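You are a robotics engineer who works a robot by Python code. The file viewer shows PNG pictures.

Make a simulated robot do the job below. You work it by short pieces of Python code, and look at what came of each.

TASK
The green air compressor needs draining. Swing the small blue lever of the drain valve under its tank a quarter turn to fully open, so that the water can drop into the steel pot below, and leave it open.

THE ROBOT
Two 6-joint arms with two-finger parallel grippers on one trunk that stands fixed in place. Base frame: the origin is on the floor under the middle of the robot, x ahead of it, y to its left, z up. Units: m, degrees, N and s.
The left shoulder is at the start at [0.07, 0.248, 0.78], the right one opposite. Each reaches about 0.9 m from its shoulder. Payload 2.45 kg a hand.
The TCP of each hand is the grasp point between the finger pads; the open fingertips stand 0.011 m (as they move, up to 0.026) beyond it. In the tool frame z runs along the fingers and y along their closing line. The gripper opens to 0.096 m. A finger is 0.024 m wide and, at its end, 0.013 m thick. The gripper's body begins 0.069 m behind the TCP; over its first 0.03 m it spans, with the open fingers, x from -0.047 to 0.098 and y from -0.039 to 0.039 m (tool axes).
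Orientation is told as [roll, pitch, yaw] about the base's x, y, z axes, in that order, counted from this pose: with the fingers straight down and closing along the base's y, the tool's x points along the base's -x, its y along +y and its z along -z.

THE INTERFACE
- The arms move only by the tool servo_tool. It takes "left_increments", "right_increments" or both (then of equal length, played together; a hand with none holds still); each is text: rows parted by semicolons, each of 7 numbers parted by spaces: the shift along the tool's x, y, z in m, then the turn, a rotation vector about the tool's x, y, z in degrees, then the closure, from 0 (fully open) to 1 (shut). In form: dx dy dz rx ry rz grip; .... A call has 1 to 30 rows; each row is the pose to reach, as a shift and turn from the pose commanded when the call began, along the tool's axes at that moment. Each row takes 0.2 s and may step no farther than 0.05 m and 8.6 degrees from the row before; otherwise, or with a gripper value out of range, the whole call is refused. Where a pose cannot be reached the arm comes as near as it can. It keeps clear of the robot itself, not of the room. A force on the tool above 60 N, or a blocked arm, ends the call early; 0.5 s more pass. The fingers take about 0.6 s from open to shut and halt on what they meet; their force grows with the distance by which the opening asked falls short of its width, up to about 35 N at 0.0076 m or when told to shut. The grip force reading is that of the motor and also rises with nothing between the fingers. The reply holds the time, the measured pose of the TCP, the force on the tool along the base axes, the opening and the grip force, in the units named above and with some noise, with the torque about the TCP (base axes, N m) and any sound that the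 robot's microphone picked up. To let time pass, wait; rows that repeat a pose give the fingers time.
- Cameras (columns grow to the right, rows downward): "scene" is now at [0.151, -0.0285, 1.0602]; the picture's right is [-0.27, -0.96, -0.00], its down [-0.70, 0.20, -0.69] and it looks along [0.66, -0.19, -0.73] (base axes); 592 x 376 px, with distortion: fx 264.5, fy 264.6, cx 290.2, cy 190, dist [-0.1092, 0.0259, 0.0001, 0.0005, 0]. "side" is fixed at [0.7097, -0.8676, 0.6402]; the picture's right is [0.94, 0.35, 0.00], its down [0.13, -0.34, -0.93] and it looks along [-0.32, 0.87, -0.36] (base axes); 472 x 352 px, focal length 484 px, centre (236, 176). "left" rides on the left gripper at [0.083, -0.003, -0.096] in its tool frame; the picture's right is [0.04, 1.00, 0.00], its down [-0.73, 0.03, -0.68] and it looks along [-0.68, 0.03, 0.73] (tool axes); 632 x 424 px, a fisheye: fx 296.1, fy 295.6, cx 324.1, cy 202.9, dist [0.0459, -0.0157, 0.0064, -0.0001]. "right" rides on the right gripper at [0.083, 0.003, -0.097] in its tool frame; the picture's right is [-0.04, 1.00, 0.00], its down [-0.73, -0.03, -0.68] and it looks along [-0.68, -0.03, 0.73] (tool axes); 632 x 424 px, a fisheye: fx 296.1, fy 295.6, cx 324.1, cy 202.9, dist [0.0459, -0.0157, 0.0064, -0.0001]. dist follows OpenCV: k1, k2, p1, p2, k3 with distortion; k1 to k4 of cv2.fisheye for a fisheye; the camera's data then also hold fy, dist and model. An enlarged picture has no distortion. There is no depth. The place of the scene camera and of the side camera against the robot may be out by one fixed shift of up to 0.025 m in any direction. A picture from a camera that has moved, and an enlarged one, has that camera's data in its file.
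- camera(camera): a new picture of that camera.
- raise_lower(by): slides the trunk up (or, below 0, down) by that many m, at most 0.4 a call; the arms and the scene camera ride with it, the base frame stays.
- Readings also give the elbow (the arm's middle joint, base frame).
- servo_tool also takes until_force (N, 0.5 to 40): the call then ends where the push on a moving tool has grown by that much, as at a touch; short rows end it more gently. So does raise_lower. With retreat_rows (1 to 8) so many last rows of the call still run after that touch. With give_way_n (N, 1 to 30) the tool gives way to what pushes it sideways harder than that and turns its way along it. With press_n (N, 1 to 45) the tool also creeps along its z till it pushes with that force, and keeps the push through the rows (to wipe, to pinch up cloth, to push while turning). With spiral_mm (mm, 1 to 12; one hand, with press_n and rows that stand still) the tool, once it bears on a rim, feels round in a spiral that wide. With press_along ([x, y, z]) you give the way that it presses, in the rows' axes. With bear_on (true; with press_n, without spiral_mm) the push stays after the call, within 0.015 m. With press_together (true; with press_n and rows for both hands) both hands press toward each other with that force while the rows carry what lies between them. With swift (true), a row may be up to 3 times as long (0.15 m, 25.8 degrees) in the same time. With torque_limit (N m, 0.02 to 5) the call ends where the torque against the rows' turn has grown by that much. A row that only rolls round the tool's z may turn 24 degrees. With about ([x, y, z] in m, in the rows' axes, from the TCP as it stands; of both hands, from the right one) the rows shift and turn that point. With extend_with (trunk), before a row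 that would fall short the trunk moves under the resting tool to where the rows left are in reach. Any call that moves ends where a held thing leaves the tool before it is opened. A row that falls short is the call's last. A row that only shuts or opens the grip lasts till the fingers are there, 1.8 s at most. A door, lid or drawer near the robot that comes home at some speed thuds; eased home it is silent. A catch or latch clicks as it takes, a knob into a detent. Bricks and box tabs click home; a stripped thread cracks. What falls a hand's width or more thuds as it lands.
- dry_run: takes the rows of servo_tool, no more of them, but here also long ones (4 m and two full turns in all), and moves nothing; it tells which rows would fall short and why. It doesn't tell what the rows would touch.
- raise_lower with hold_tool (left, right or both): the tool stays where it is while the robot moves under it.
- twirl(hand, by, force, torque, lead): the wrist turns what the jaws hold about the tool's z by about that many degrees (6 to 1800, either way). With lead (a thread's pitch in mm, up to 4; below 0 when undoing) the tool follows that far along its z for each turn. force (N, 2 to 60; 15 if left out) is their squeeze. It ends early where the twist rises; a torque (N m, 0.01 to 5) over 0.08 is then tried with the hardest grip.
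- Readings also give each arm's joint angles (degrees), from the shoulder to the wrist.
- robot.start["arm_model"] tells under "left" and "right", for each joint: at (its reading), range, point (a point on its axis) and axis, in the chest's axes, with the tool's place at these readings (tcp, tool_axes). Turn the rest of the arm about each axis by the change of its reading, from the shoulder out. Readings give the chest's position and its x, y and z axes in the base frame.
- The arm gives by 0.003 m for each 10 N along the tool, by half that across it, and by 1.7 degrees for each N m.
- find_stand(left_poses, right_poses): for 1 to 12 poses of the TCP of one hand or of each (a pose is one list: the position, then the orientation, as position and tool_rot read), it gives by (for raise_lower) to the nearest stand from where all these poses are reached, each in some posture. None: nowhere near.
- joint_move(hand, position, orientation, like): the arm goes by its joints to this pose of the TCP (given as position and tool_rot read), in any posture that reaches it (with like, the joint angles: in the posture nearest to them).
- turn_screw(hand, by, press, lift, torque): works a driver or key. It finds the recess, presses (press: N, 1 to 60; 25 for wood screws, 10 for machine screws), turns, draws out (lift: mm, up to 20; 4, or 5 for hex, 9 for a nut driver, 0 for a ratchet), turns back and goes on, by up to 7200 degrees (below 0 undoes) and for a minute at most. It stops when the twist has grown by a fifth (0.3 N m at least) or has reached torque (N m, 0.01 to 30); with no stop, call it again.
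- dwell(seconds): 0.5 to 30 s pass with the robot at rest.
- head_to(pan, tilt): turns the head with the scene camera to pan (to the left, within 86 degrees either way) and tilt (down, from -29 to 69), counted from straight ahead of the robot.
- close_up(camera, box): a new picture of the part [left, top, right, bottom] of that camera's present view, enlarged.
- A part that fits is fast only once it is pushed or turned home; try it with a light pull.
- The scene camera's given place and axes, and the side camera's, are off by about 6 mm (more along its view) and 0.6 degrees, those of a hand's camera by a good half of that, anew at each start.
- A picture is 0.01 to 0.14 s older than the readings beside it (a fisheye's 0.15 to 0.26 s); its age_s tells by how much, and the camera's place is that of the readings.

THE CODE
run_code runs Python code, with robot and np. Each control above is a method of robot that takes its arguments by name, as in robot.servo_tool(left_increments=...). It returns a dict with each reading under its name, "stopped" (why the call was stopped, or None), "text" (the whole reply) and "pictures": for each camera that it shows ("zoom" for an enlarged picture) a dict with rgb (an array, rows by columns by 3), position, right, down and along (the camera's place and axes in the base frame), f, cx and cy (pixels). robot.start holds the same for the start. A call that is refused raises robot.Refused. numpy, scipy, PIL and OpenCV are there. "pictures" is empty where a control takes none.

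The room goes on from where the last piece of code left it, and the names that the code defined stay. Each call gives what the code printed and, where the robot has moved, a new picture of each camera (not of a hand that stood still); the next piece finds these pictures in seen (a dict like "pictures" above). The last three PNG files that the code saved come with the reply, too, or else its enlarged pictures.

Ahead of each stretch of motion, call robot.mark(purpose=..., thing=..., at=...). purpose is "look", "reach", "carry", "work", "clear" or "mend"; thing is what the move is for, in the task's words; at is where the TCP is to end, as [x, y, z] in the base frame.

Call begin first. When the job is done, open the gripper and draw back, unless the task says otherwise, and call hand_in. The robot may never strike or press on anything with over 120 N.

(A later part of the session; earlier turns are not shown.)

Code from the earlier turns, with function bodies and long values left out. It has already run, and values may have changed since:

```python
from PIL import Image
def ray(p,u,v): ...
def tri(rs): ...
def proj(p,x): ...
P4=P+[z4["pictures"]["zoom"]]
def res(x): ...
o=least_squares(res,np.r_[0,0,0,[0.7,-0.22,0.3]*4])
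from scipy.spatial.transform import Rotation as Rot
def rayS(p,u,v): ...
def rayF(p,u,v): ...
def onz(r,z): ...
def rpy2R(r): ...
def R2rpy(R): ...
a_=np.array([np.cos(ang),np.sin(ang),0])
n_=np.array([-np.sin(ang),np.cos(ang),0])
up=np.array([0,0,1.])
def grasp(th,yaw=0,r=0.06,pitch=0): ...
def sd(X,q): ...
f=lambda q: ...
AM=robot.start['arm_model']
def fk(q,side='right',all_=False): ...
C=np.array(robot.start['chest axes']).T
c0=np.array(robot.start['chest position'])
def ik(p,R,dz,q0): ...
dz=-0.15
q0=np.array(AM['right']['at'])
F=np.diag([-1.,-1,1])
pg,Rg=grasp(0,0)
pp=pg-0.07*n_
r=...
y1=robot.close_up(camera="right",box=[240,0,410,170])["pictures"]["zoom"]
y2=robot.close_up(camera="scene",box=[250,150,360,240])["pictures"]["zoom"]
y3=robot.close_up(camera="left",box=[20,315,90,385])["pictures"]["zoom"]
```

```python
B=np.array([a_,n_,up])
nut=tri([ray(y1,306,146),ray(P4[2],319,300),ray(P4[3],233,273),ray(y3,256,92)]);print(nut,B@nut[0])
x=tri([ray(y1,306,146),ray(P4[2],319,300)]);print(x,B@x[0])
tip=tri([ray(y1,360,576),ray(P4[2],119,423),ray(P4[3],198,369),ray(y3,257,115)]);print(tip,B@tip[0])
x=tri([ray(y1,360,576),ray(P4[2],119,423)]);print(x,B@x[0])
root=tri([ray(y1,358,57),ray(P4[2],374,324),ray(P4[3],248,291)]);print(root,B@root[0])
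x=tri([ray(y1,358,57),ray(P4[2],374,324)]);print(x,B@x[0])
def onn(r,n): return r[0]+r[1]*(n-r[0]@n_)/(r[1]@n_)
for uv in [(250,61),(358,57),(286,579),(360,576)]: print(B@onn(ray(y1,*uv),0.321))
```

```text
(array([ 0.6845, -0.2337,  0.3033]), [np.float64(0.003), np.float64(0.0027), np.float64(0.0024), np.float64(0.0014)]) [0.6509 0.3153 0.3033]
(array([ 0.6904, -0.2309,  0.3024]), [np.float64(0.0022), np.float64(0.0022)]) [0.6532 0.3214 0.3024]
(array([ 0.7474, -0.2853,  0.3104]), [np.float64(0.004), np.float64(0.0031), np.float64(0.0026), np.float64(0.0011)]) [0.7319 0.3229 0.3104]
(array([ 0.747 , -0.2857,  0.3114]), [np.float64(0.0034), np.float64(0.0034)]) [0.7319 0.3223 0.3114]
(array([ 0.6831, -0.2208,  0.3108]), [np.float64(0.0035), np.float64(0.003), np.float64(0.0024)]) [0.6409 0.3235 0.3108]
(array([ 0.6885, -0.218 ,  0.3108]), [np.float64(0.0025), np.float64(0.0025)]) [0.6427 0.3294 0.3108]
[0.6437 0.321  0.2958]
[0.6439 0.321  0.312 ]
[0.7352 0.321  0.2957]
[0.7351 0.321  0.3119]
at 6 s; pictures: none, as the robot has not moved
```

```python
piv=B.T@np.array([0.653,0.316,0.3035])
def rows(p0,R0_,L):
    out=[]
    for p,R,g in L:
        d=R0_.T@(p-p0);rv=Rot.from_matrix(R0_.T@R).as_rotvec(degrees=True)
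        out.append(" ".join(f"{v:.5f}" for v in [*d,*rv,g]))
    return "; ".join(out)
cur_p,cur_R=pp.copy(),Rg.copy()
pg,Rg=grasp(0,0)
robot.mark(purpose="reach",thing="small blue lever of the drain valve",at=[float(v) for v in pg])
L=[(cur_p+(pg-cur_p)*t,Rg,g) for t,g in [(0.15,0.12),(0.4,0.26),(0.65,0.4),(0.85,0.5),(0.96,0.56),(1,0.6)]]
r=robot.servo_tool(right_increments=rows(cur_p,cur_R,L));print(r['text'])
cur_p=pg.copy()
y1=robot.close_up(camera="right",box=[220,10,440,260])["pictures"]["zoom"]
y2=robot.close_up(camera="scene",box=[270,155,350,215])["pictures"]["zoom"]
y3=robot.close_up(camera="left",box=[15,315,85,385])["pictures"]["zoom"]
for n,z in zip("123",(y1,y2,y3)): Image.fromarray(z['rgb']).save(f"y{n}.png")
```

```text
clock: 7.6
left_position: [0.3389, 0.2481, 0.2862]
left_tool_rot: [0.1, 0.1, -0.1]
left_wrist_force: [0.9, 0.3, -0.6]
left_wrist_torque: [-0.02, -0.01, 0.01]
left_gripper_width: 0.0959
left_finger_force: 0.1
left_joint angles: [121.2, -0.1, 0.0, 139.9, 0.0, 18.8, 0.1]
left_elbow: [0.4075, 0.2469, 0.799]
right_position: [0.7276, -0.2769, 0.3042]
right_tool_rot: [90.1, 0.3, -44.9]
right_wrist_force: [-0.2, -0.5, 1.1]
right_wrist_torque: [0.0, 0.03, -0.05]
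right_gripper_width: 0.0384
right_finger_force: 0.0
right_joint angles: [85.3, 18.1, 0.0, 58.7, 115.0, -79.7, -65.2]
right_elbow: [0.4234, -0.3659, 0.5698]
right joints allow a turn about the tool's z of: [230.0, -100.0]
trunk travel left (down, up): [-0.115, 0.725]
chest position: [0.002, -0.0003, 0.631]
chest axes: [[1.0, 0.0, -0.0042], [0.0, 1.0, 0.0006], [0.0042, -0.0006, 1.0]]
head pan, tilt: [-15.7, 46.4]
at 8 s; pictures: scene, right, side, y1.png, y2.png, y3.png
```

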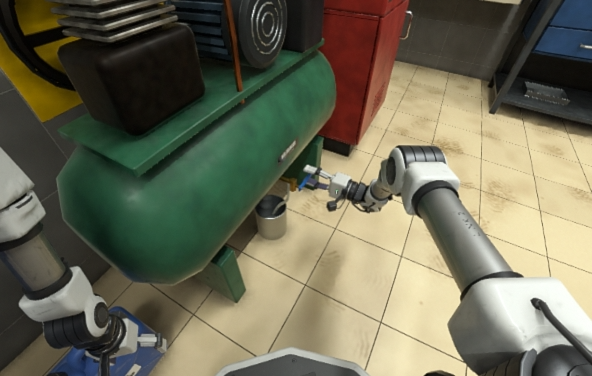

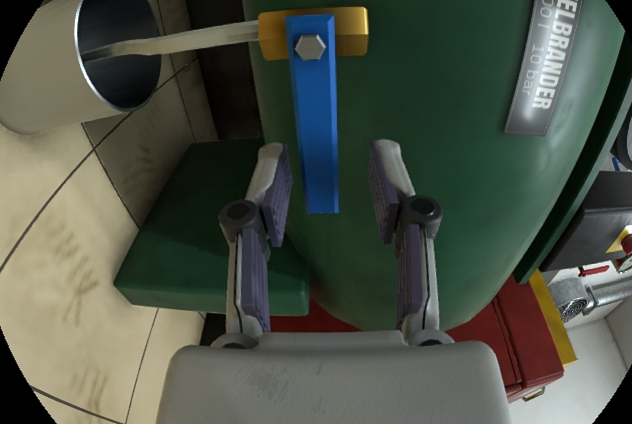

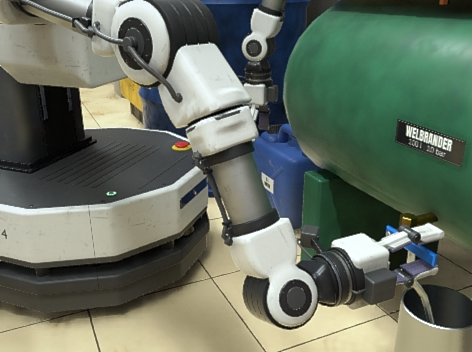

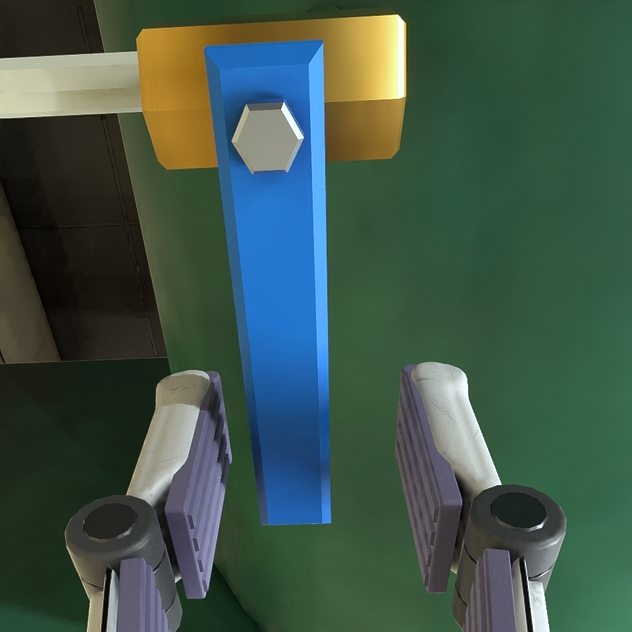

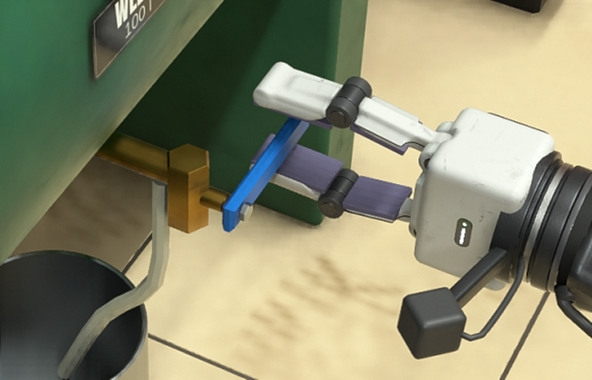

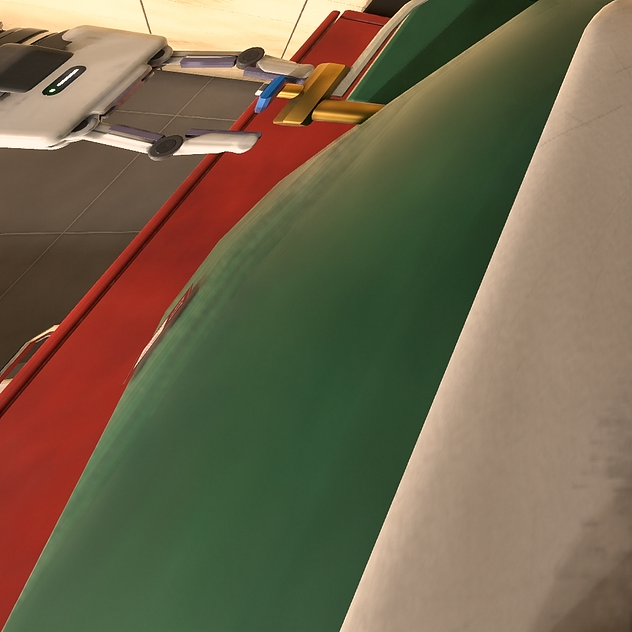

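```python
for n0 in (0.315,0.318): print(B@onn(ray(y1,268,138),n0))
for uv in [(205,44),(323,40),(262,525),(330,522)]: print(B@onn(ray(y1,*uv),0.321))
piv=B.T@np.array([0.653,0.316,0.2997])
pg,Rg=grasp(0,0)
robot.mark(purpose="reach",thing="small blue lever of the drain valve",at=[float(v) for v in pg])
r=robot.servo_tool(right_increments=rows(cur_p,cur_R,[(pg,Rg,0.68),(pg,Rg,0.92)]));print(r['text'])
cur_p=pg.copy()
for s in (1,-1):
    print(robot.dry_run(right_increments=rows(cur_p,cur_R,[(*grasp(s*t),0.92) for t in np.linspace(4,92,23)]))['text'])
```

```text
[0.653  0.315  0.3017]
[0.6537 0.318  0.3016]
[0.643  0.321  0.2939]
[0.6432 0.321  0.3096]
[0.7331 0.321  0.2941]
[0.7328 0.321  0.3096]
clock: 8.4
left_position: [0.339, 0.2481, 0.2863]
left_tool_rot: [0.1, 0.1, -0.1]
left_wrist_force: [0.0, -0.2, 0.8]
left_wrist_torque: [0.0, -0.01, 0.03]
left_gripper_width: 0.0959
left_finger_force: 0.1
left_joint angles: [121.2, -0.1, 0.0, 139.9, 0.0, 18.8, 0.1]
left_elbow: [0.4075, 0.2469, 0.799]
right_position: [0.7286, -0.2772, 0.3001]
right_tool_rot: [90.2, 0.0, -44.9]
right_wrist_force: [-0.1, 0.9, -0.2]
right_wrist_torque: [-0.05, -0.08, -0.18]
right_gripper_width: 0.0156
right_finger_force: 26.6
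right_joint angles: [84.5, 17.9, 0.0, 57.7, 115.2, -79.6, -65.1]
right_elbow: [0.4222, -0.3626, 0.5634]
right joints allow a turn about the tool's z of: [230.0, -100.0]
trunk travel left (down, up): [-0.115, 0.725]
chest position: [0.002, -0.0003, 0.6311]
chest axes: [[1.0, 0.0001, -0.0042], [-0.0001, 1.0, 0.0006], [0.0042, -0.0006, 1.0]]
head pan, tilt: [-15.7, 46.4]
every row is in reach
every row is in reach
at 8 s; pictures: scene, right, side
```

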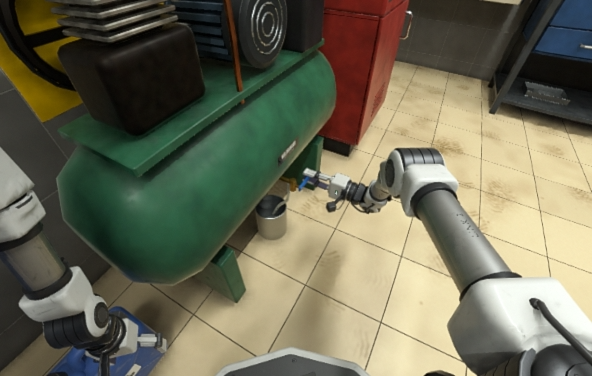

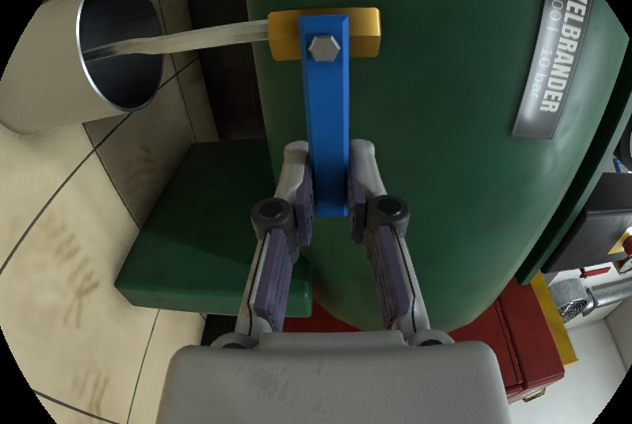

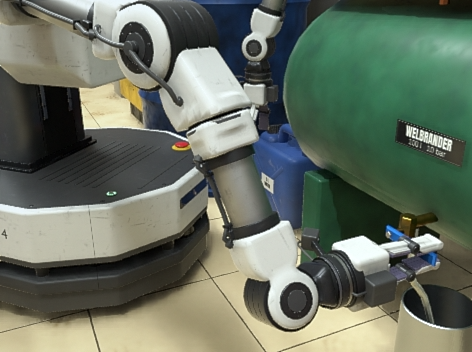

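```python
piv=B.T@np.array([0.653,0.316,0.3000])
robot.mark(purpose="work",thing="small blue lever of the drain valve",at=[float(v) for v in grasp(90)[0]])
ths=[1,2.5,4,6,8,10.5,13.5]+list(np.linspace(17,80,17))+[83,85.5,87.5,89,90]
r=robot.servo_tool(right_increments=rows(cur_p,cur_R,[(*grasp(t),0.92) for t in ths]),until_force=14);print(r['stopped']);print(r['text'])
```

```text
None
clock: 14.6
left_position: [0.3385, 0.2487, 0.2869]
left_tool_rot: [0.1, 0.1, -0.1]
left_wrist_force: [0.5, -0.3, 0.5]
left_wrist_torque: [-0.01, 0.02, -0.01]
left_gripper_width: 0.0959
left_finger_force: 0.1
left_joint angles: [121.1, -0.1, 0.0, 139.8, -0.1, 18.8, 0.2]
left_elbow: [0.4084, 0.2476, 0.7997]
right_position: [0.686, -0.2335, 0.3622]
right_tool_rot: [104.6, -89.6, -59.5]
right_wrist_force: [-3.0, 2.4, 4.1]
right_wrist_torque: [0.31, 0.16, 0.01]
right_gripper_width: 0.0156
right_finger_force: 25.9
right_joint angles: [98.7, 17.3, 0.0, 83.2, 116.4, -81.0, -167.5]
right_elbow: [0.4284, -0.3581, 0.6528]
right joints allow a turn about the tool's z of: [340.0, 0.0]
trunk travel left (down, up): [-0.115, 0.725]
chest position: [0.0016, 0.0, 0.6311]
chest axes: [[1.0, 0.0, -0.0036], [0.0, 1.0, 0.0002], [0.0036, -0.0002, 1.0]]
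head pan, tilt: [-15.7, 46.4]
at 15 s; pictures: scene, right, side
```

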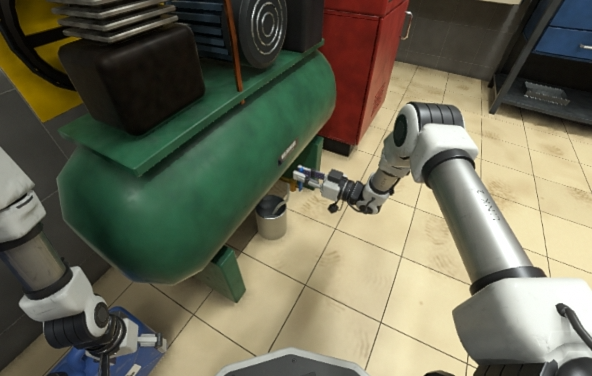

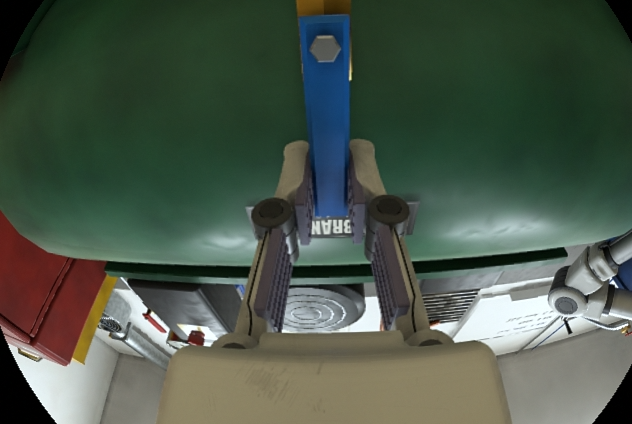

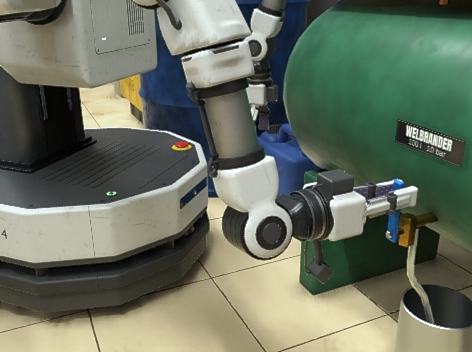

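```python
cur_p,cur_R=grasp(90)
y1=robot.close_up(camera="right",box=[220,0,440,250])["pictures"]["zoom"]
y2=robot.close_up(camera="side",box=[360,170,450,260])["pictures"]["zoom"]
y3=robot.close_up(camera="scene",box=[250,160,330,240])["pictures"]["zoom"]
for n,z in zip("123",(y1,y2,y3)): Image.fromarray(z['rgb']).save(f"y{n}.png")
print((Rot.from_matrix(rpy2R(r['right_tool_rot'])@Rg.T)).as_rotvec(degrees=True)@B.T)
```

```text
[ -0.0773 -89.613   -0.2366]
at 18 s; pictures: y1.png, y2.png, y3.png
```

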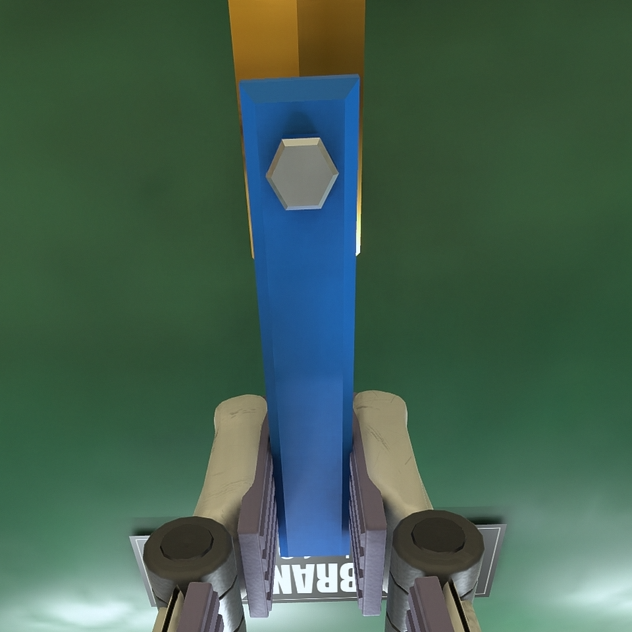

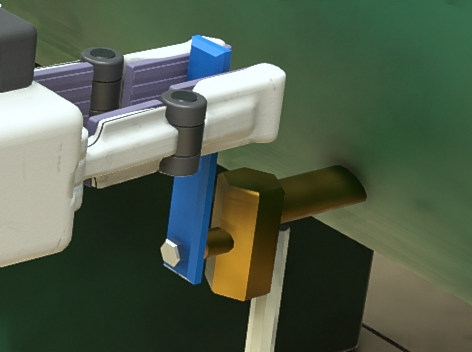

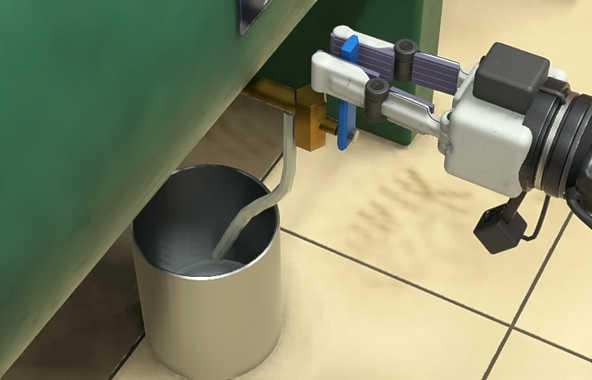

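```python
Q=[B@onn(ray(y1,*uv),0.321) for uv in [(240,80),(359,74),(280,557),(349,555)]]
d=(Q[2]+Q[3]-Q[0]-Q[1])/2;print(Q,np.degrees(np.arctan2(d[2],d[0])))
Q=[B@onn(ray(y1,*uv),0.365) for uv in [(129,536),(506,524)]]
d=Q[0]-Q[1];print(Q,np.degrees(np.arctan2(d[2],d[0])))
```

```text
[array([0.6583, 0.321 , 0.2905]), array([0.6422, 0.321 , 0.2905]), array([0.6587, 0.321 , 0.3827]), array([0.6425, 0.321 , 0.3827])] 89.77900270525313
[array([0.7112, 0.365 , 0.4158]), array([0.5893, 0.365 , 0.4157])] 0.07110545654435359
at 18 s; pictures: none, as the robot has not moved
```

```python
end=cur_p-0.13*n_
robot.mark(purpose="clear",thing="small blue lever of the drain valve",at=[float(v) for v in end])
L=[(cur_p-n_*s,cur_R,g) for s,g in [(0,0.65),(0.008,0.5),(0.025,0.35),(0.05,0.2),(0.08,0.05),(0.105,0),(0.122,0),(0.13,0)]]
txt=rows(cur_p,cur_R,L)
d=robot.dry_run(right_increments=txt)['text'];print(d)
if 'every row is in reach' in d:
    r=robot.servo_tool(right_increments=txt);print(r['stopped'],r['text'])
    y1=robot.close_up(camera="right",box=[240,0,410,170])["pictures"]["zoom"]
    y2=robot.close_up(camera="side",box=[340,170,472,352])["pictures"]["zoom"]
    y3=robot.close_up(camera="scene",box=[250,160,330,240])["pictures"]["zoom"]
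    for n,z in zip("123",(y1,y2,y3)): Image.fromarray(z['rgb']).save(f"y{n}.png")
```

```text
right hand would fall short: row 6, 7, 8 (row 6: joint 6 at its end (1 is at the shoulder); short by 0.009 m and 1.0 degrees; another posture of the arm reaches the last pose; with extend_with the robot looks for a place from which the rows are in reach)
at 18 s; pictures: scene, right, side
```

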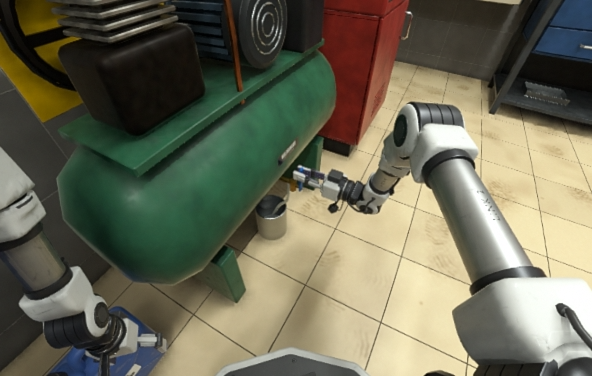

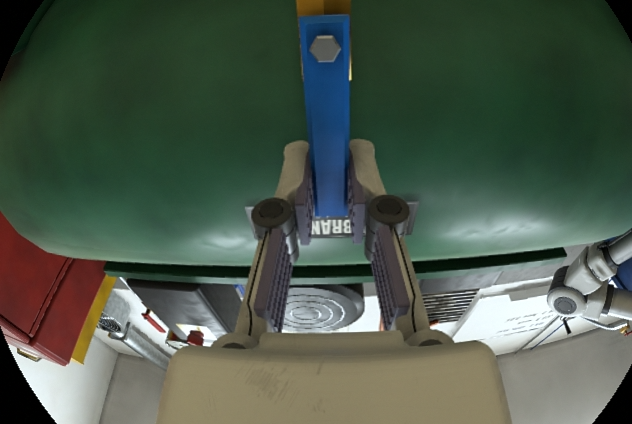

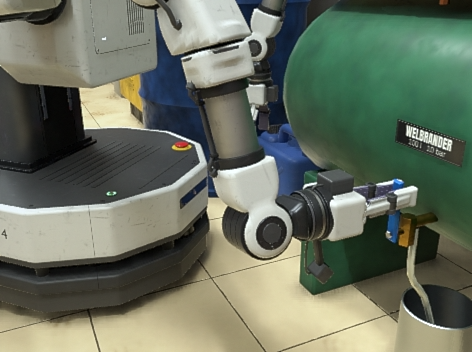

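```python
L=[(cur_p-n_*s,grasp(90-u)[1],g) for s,g,u in [(0,0.65,0),(0.008,0.5,0),(0.025,0.35,0),(0.05,0.2,2),(0.08,0.05,6),(0.105,0,10),(0.122,0,13),(0.13,0,14)]]
txt=rows(cur_p,cur_R,L)
d=robot.dry_run(right_increments=txt)['text'];print(d)
if 'every row is in reach' in d:
    robot.mark(purpose="clear",thing="small blue lever of the drain valve",at=[float(v) for v in end])
    r=robot.servo_tool(right_increments=txt);print(r['stopped'],r['text'])
    y1=robot.close_up(camera="right",box=[230,0,400,170])["pictures"]["zoom"]
    y2=robot.close_up(camera="side",box=[340,170,472,352])["pictures"]["zoom"]
    y3=robot.close_up(camera="scene",box=[250,160,330,240])["pictures"]["zoom"]
    for n,z in zip("123",(y1,y2,y3)): Image.fromarray(z['rgb']).save(f"y{n}.png")
```

```text
every row is in reach
None clock: 23.5
left_position: [0.3385, 0.2485, 0.2871]
left_tool_rot: [0.1, 0.1, -0.1]
left_wrist_force: [-1.1, 0.0, 0.9]
left_wrist_torque: [-0.01, 0.0, -0.01]
left_gripper_width: 0.0959
left_finger_force: 0.1
left_joint angles: [121.1, -0.1, 0.0, 139.8, 0.0, 18.8, 0.1]
left_elbow: [0.4088, 0.2476, 0.801]
right_position: [0.5948, -0.3274, 0.3615]
right_tool_rot: [90.9, -76.0, -45.3]
right_wrist_force: [-0.5, -0.2, 1.1]
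right_wrist_torque: [0.0, -0.01, 0.01]
right_gripper_width: 0.0961
right_finger_force: 0.1
right_joint angles: [102.3, 35.8, 0.0, 93.7, 98.7, -82.2, -161.0]
right_elbow: [0.3727, -0.4694, 0.665]
right joints allow a turn about the tool's z of: [330.0, -10.0]
trunk travel left (down, up): [-0.115, 0.725]
chest position: [0.0016, -0.0006, 0.6311]
chest axes: [[1.0, 0.0001, -0.0037], [-0.0001, 1.0, 0.0011], [0.0037, -0.0011, 1.0]]
head pan, tilt: [-15.7, 46.4]
at 24 s; pictures: scene, right, side, y1.png, y2.png, y3.png
```

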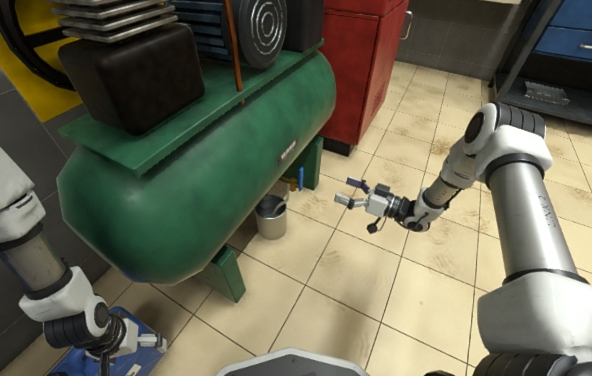

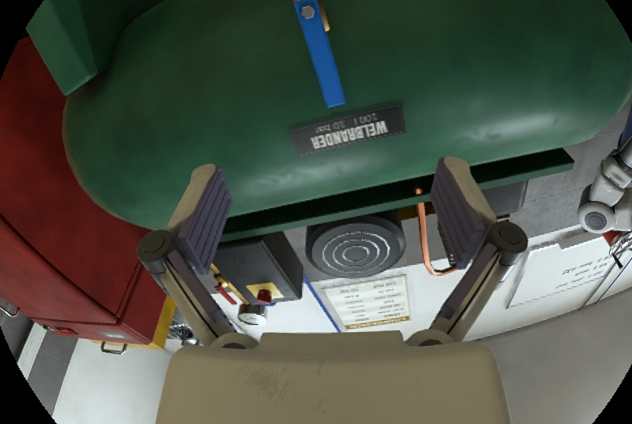

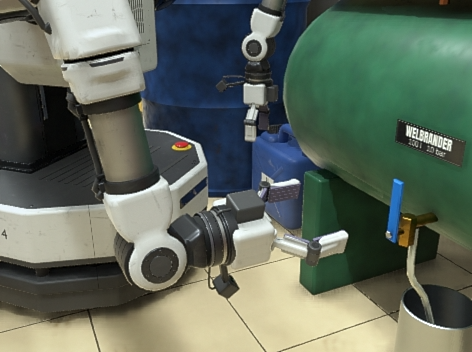

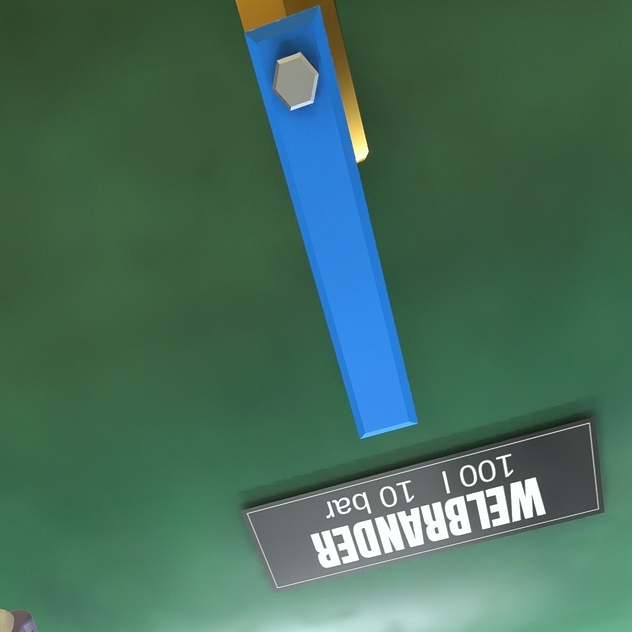

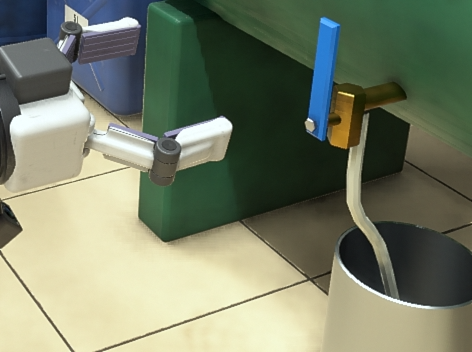

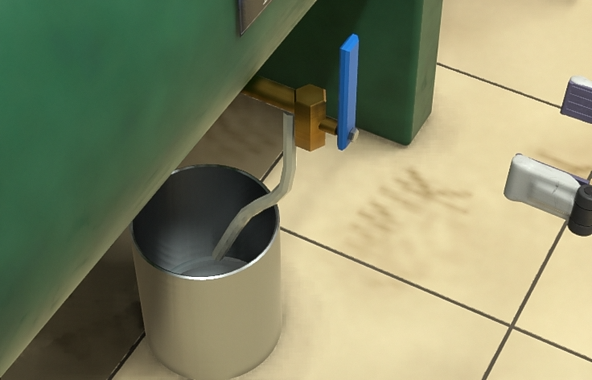

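```python
Q=[B@onn(ray(y1,*uv),0.321) for uv in [(245,32),(319,5),(361,438),(417,423)]]
d=(Q[2]+Q[3]-Q[0]-Q[1])/2;print(np.degrees(np.arctan2(d[2],d[0])))
z=robot.close_up(camera="right",box=[310,255,425,345])["pictures"]["zoom"]
Image.fromarray(z['rgb']).rotate(180).save("sign.png")
z=robot.close_up(camera="side",box=[340,170,472,352])["pictures"]["zoom"]
Image.fromarray(z['rgb']).save("fin.png")
```

```text
89.35959030736416
at 24 s; pictures: sign.png, fin.png
```

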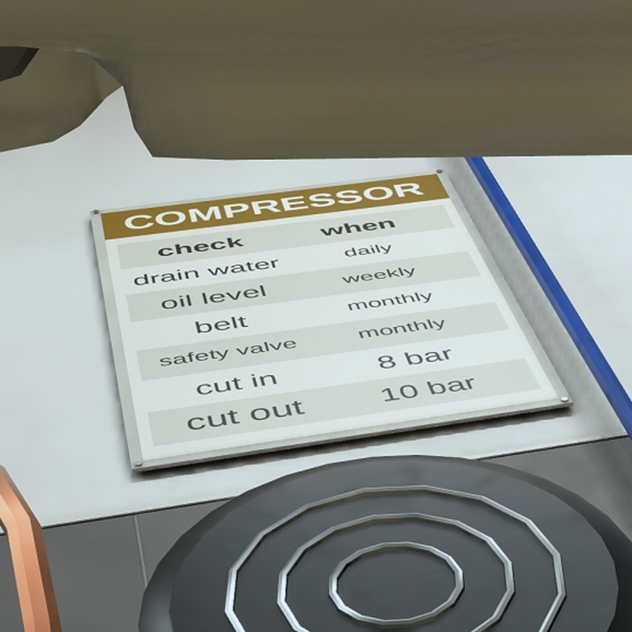

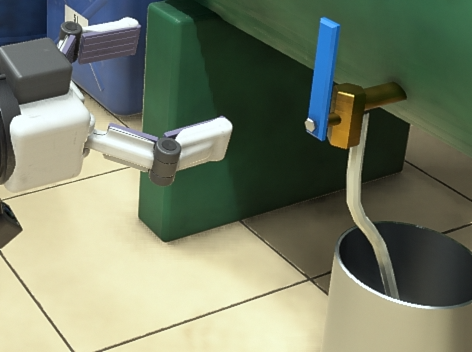

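Request:
hand_in()

```text
Handed in.
```

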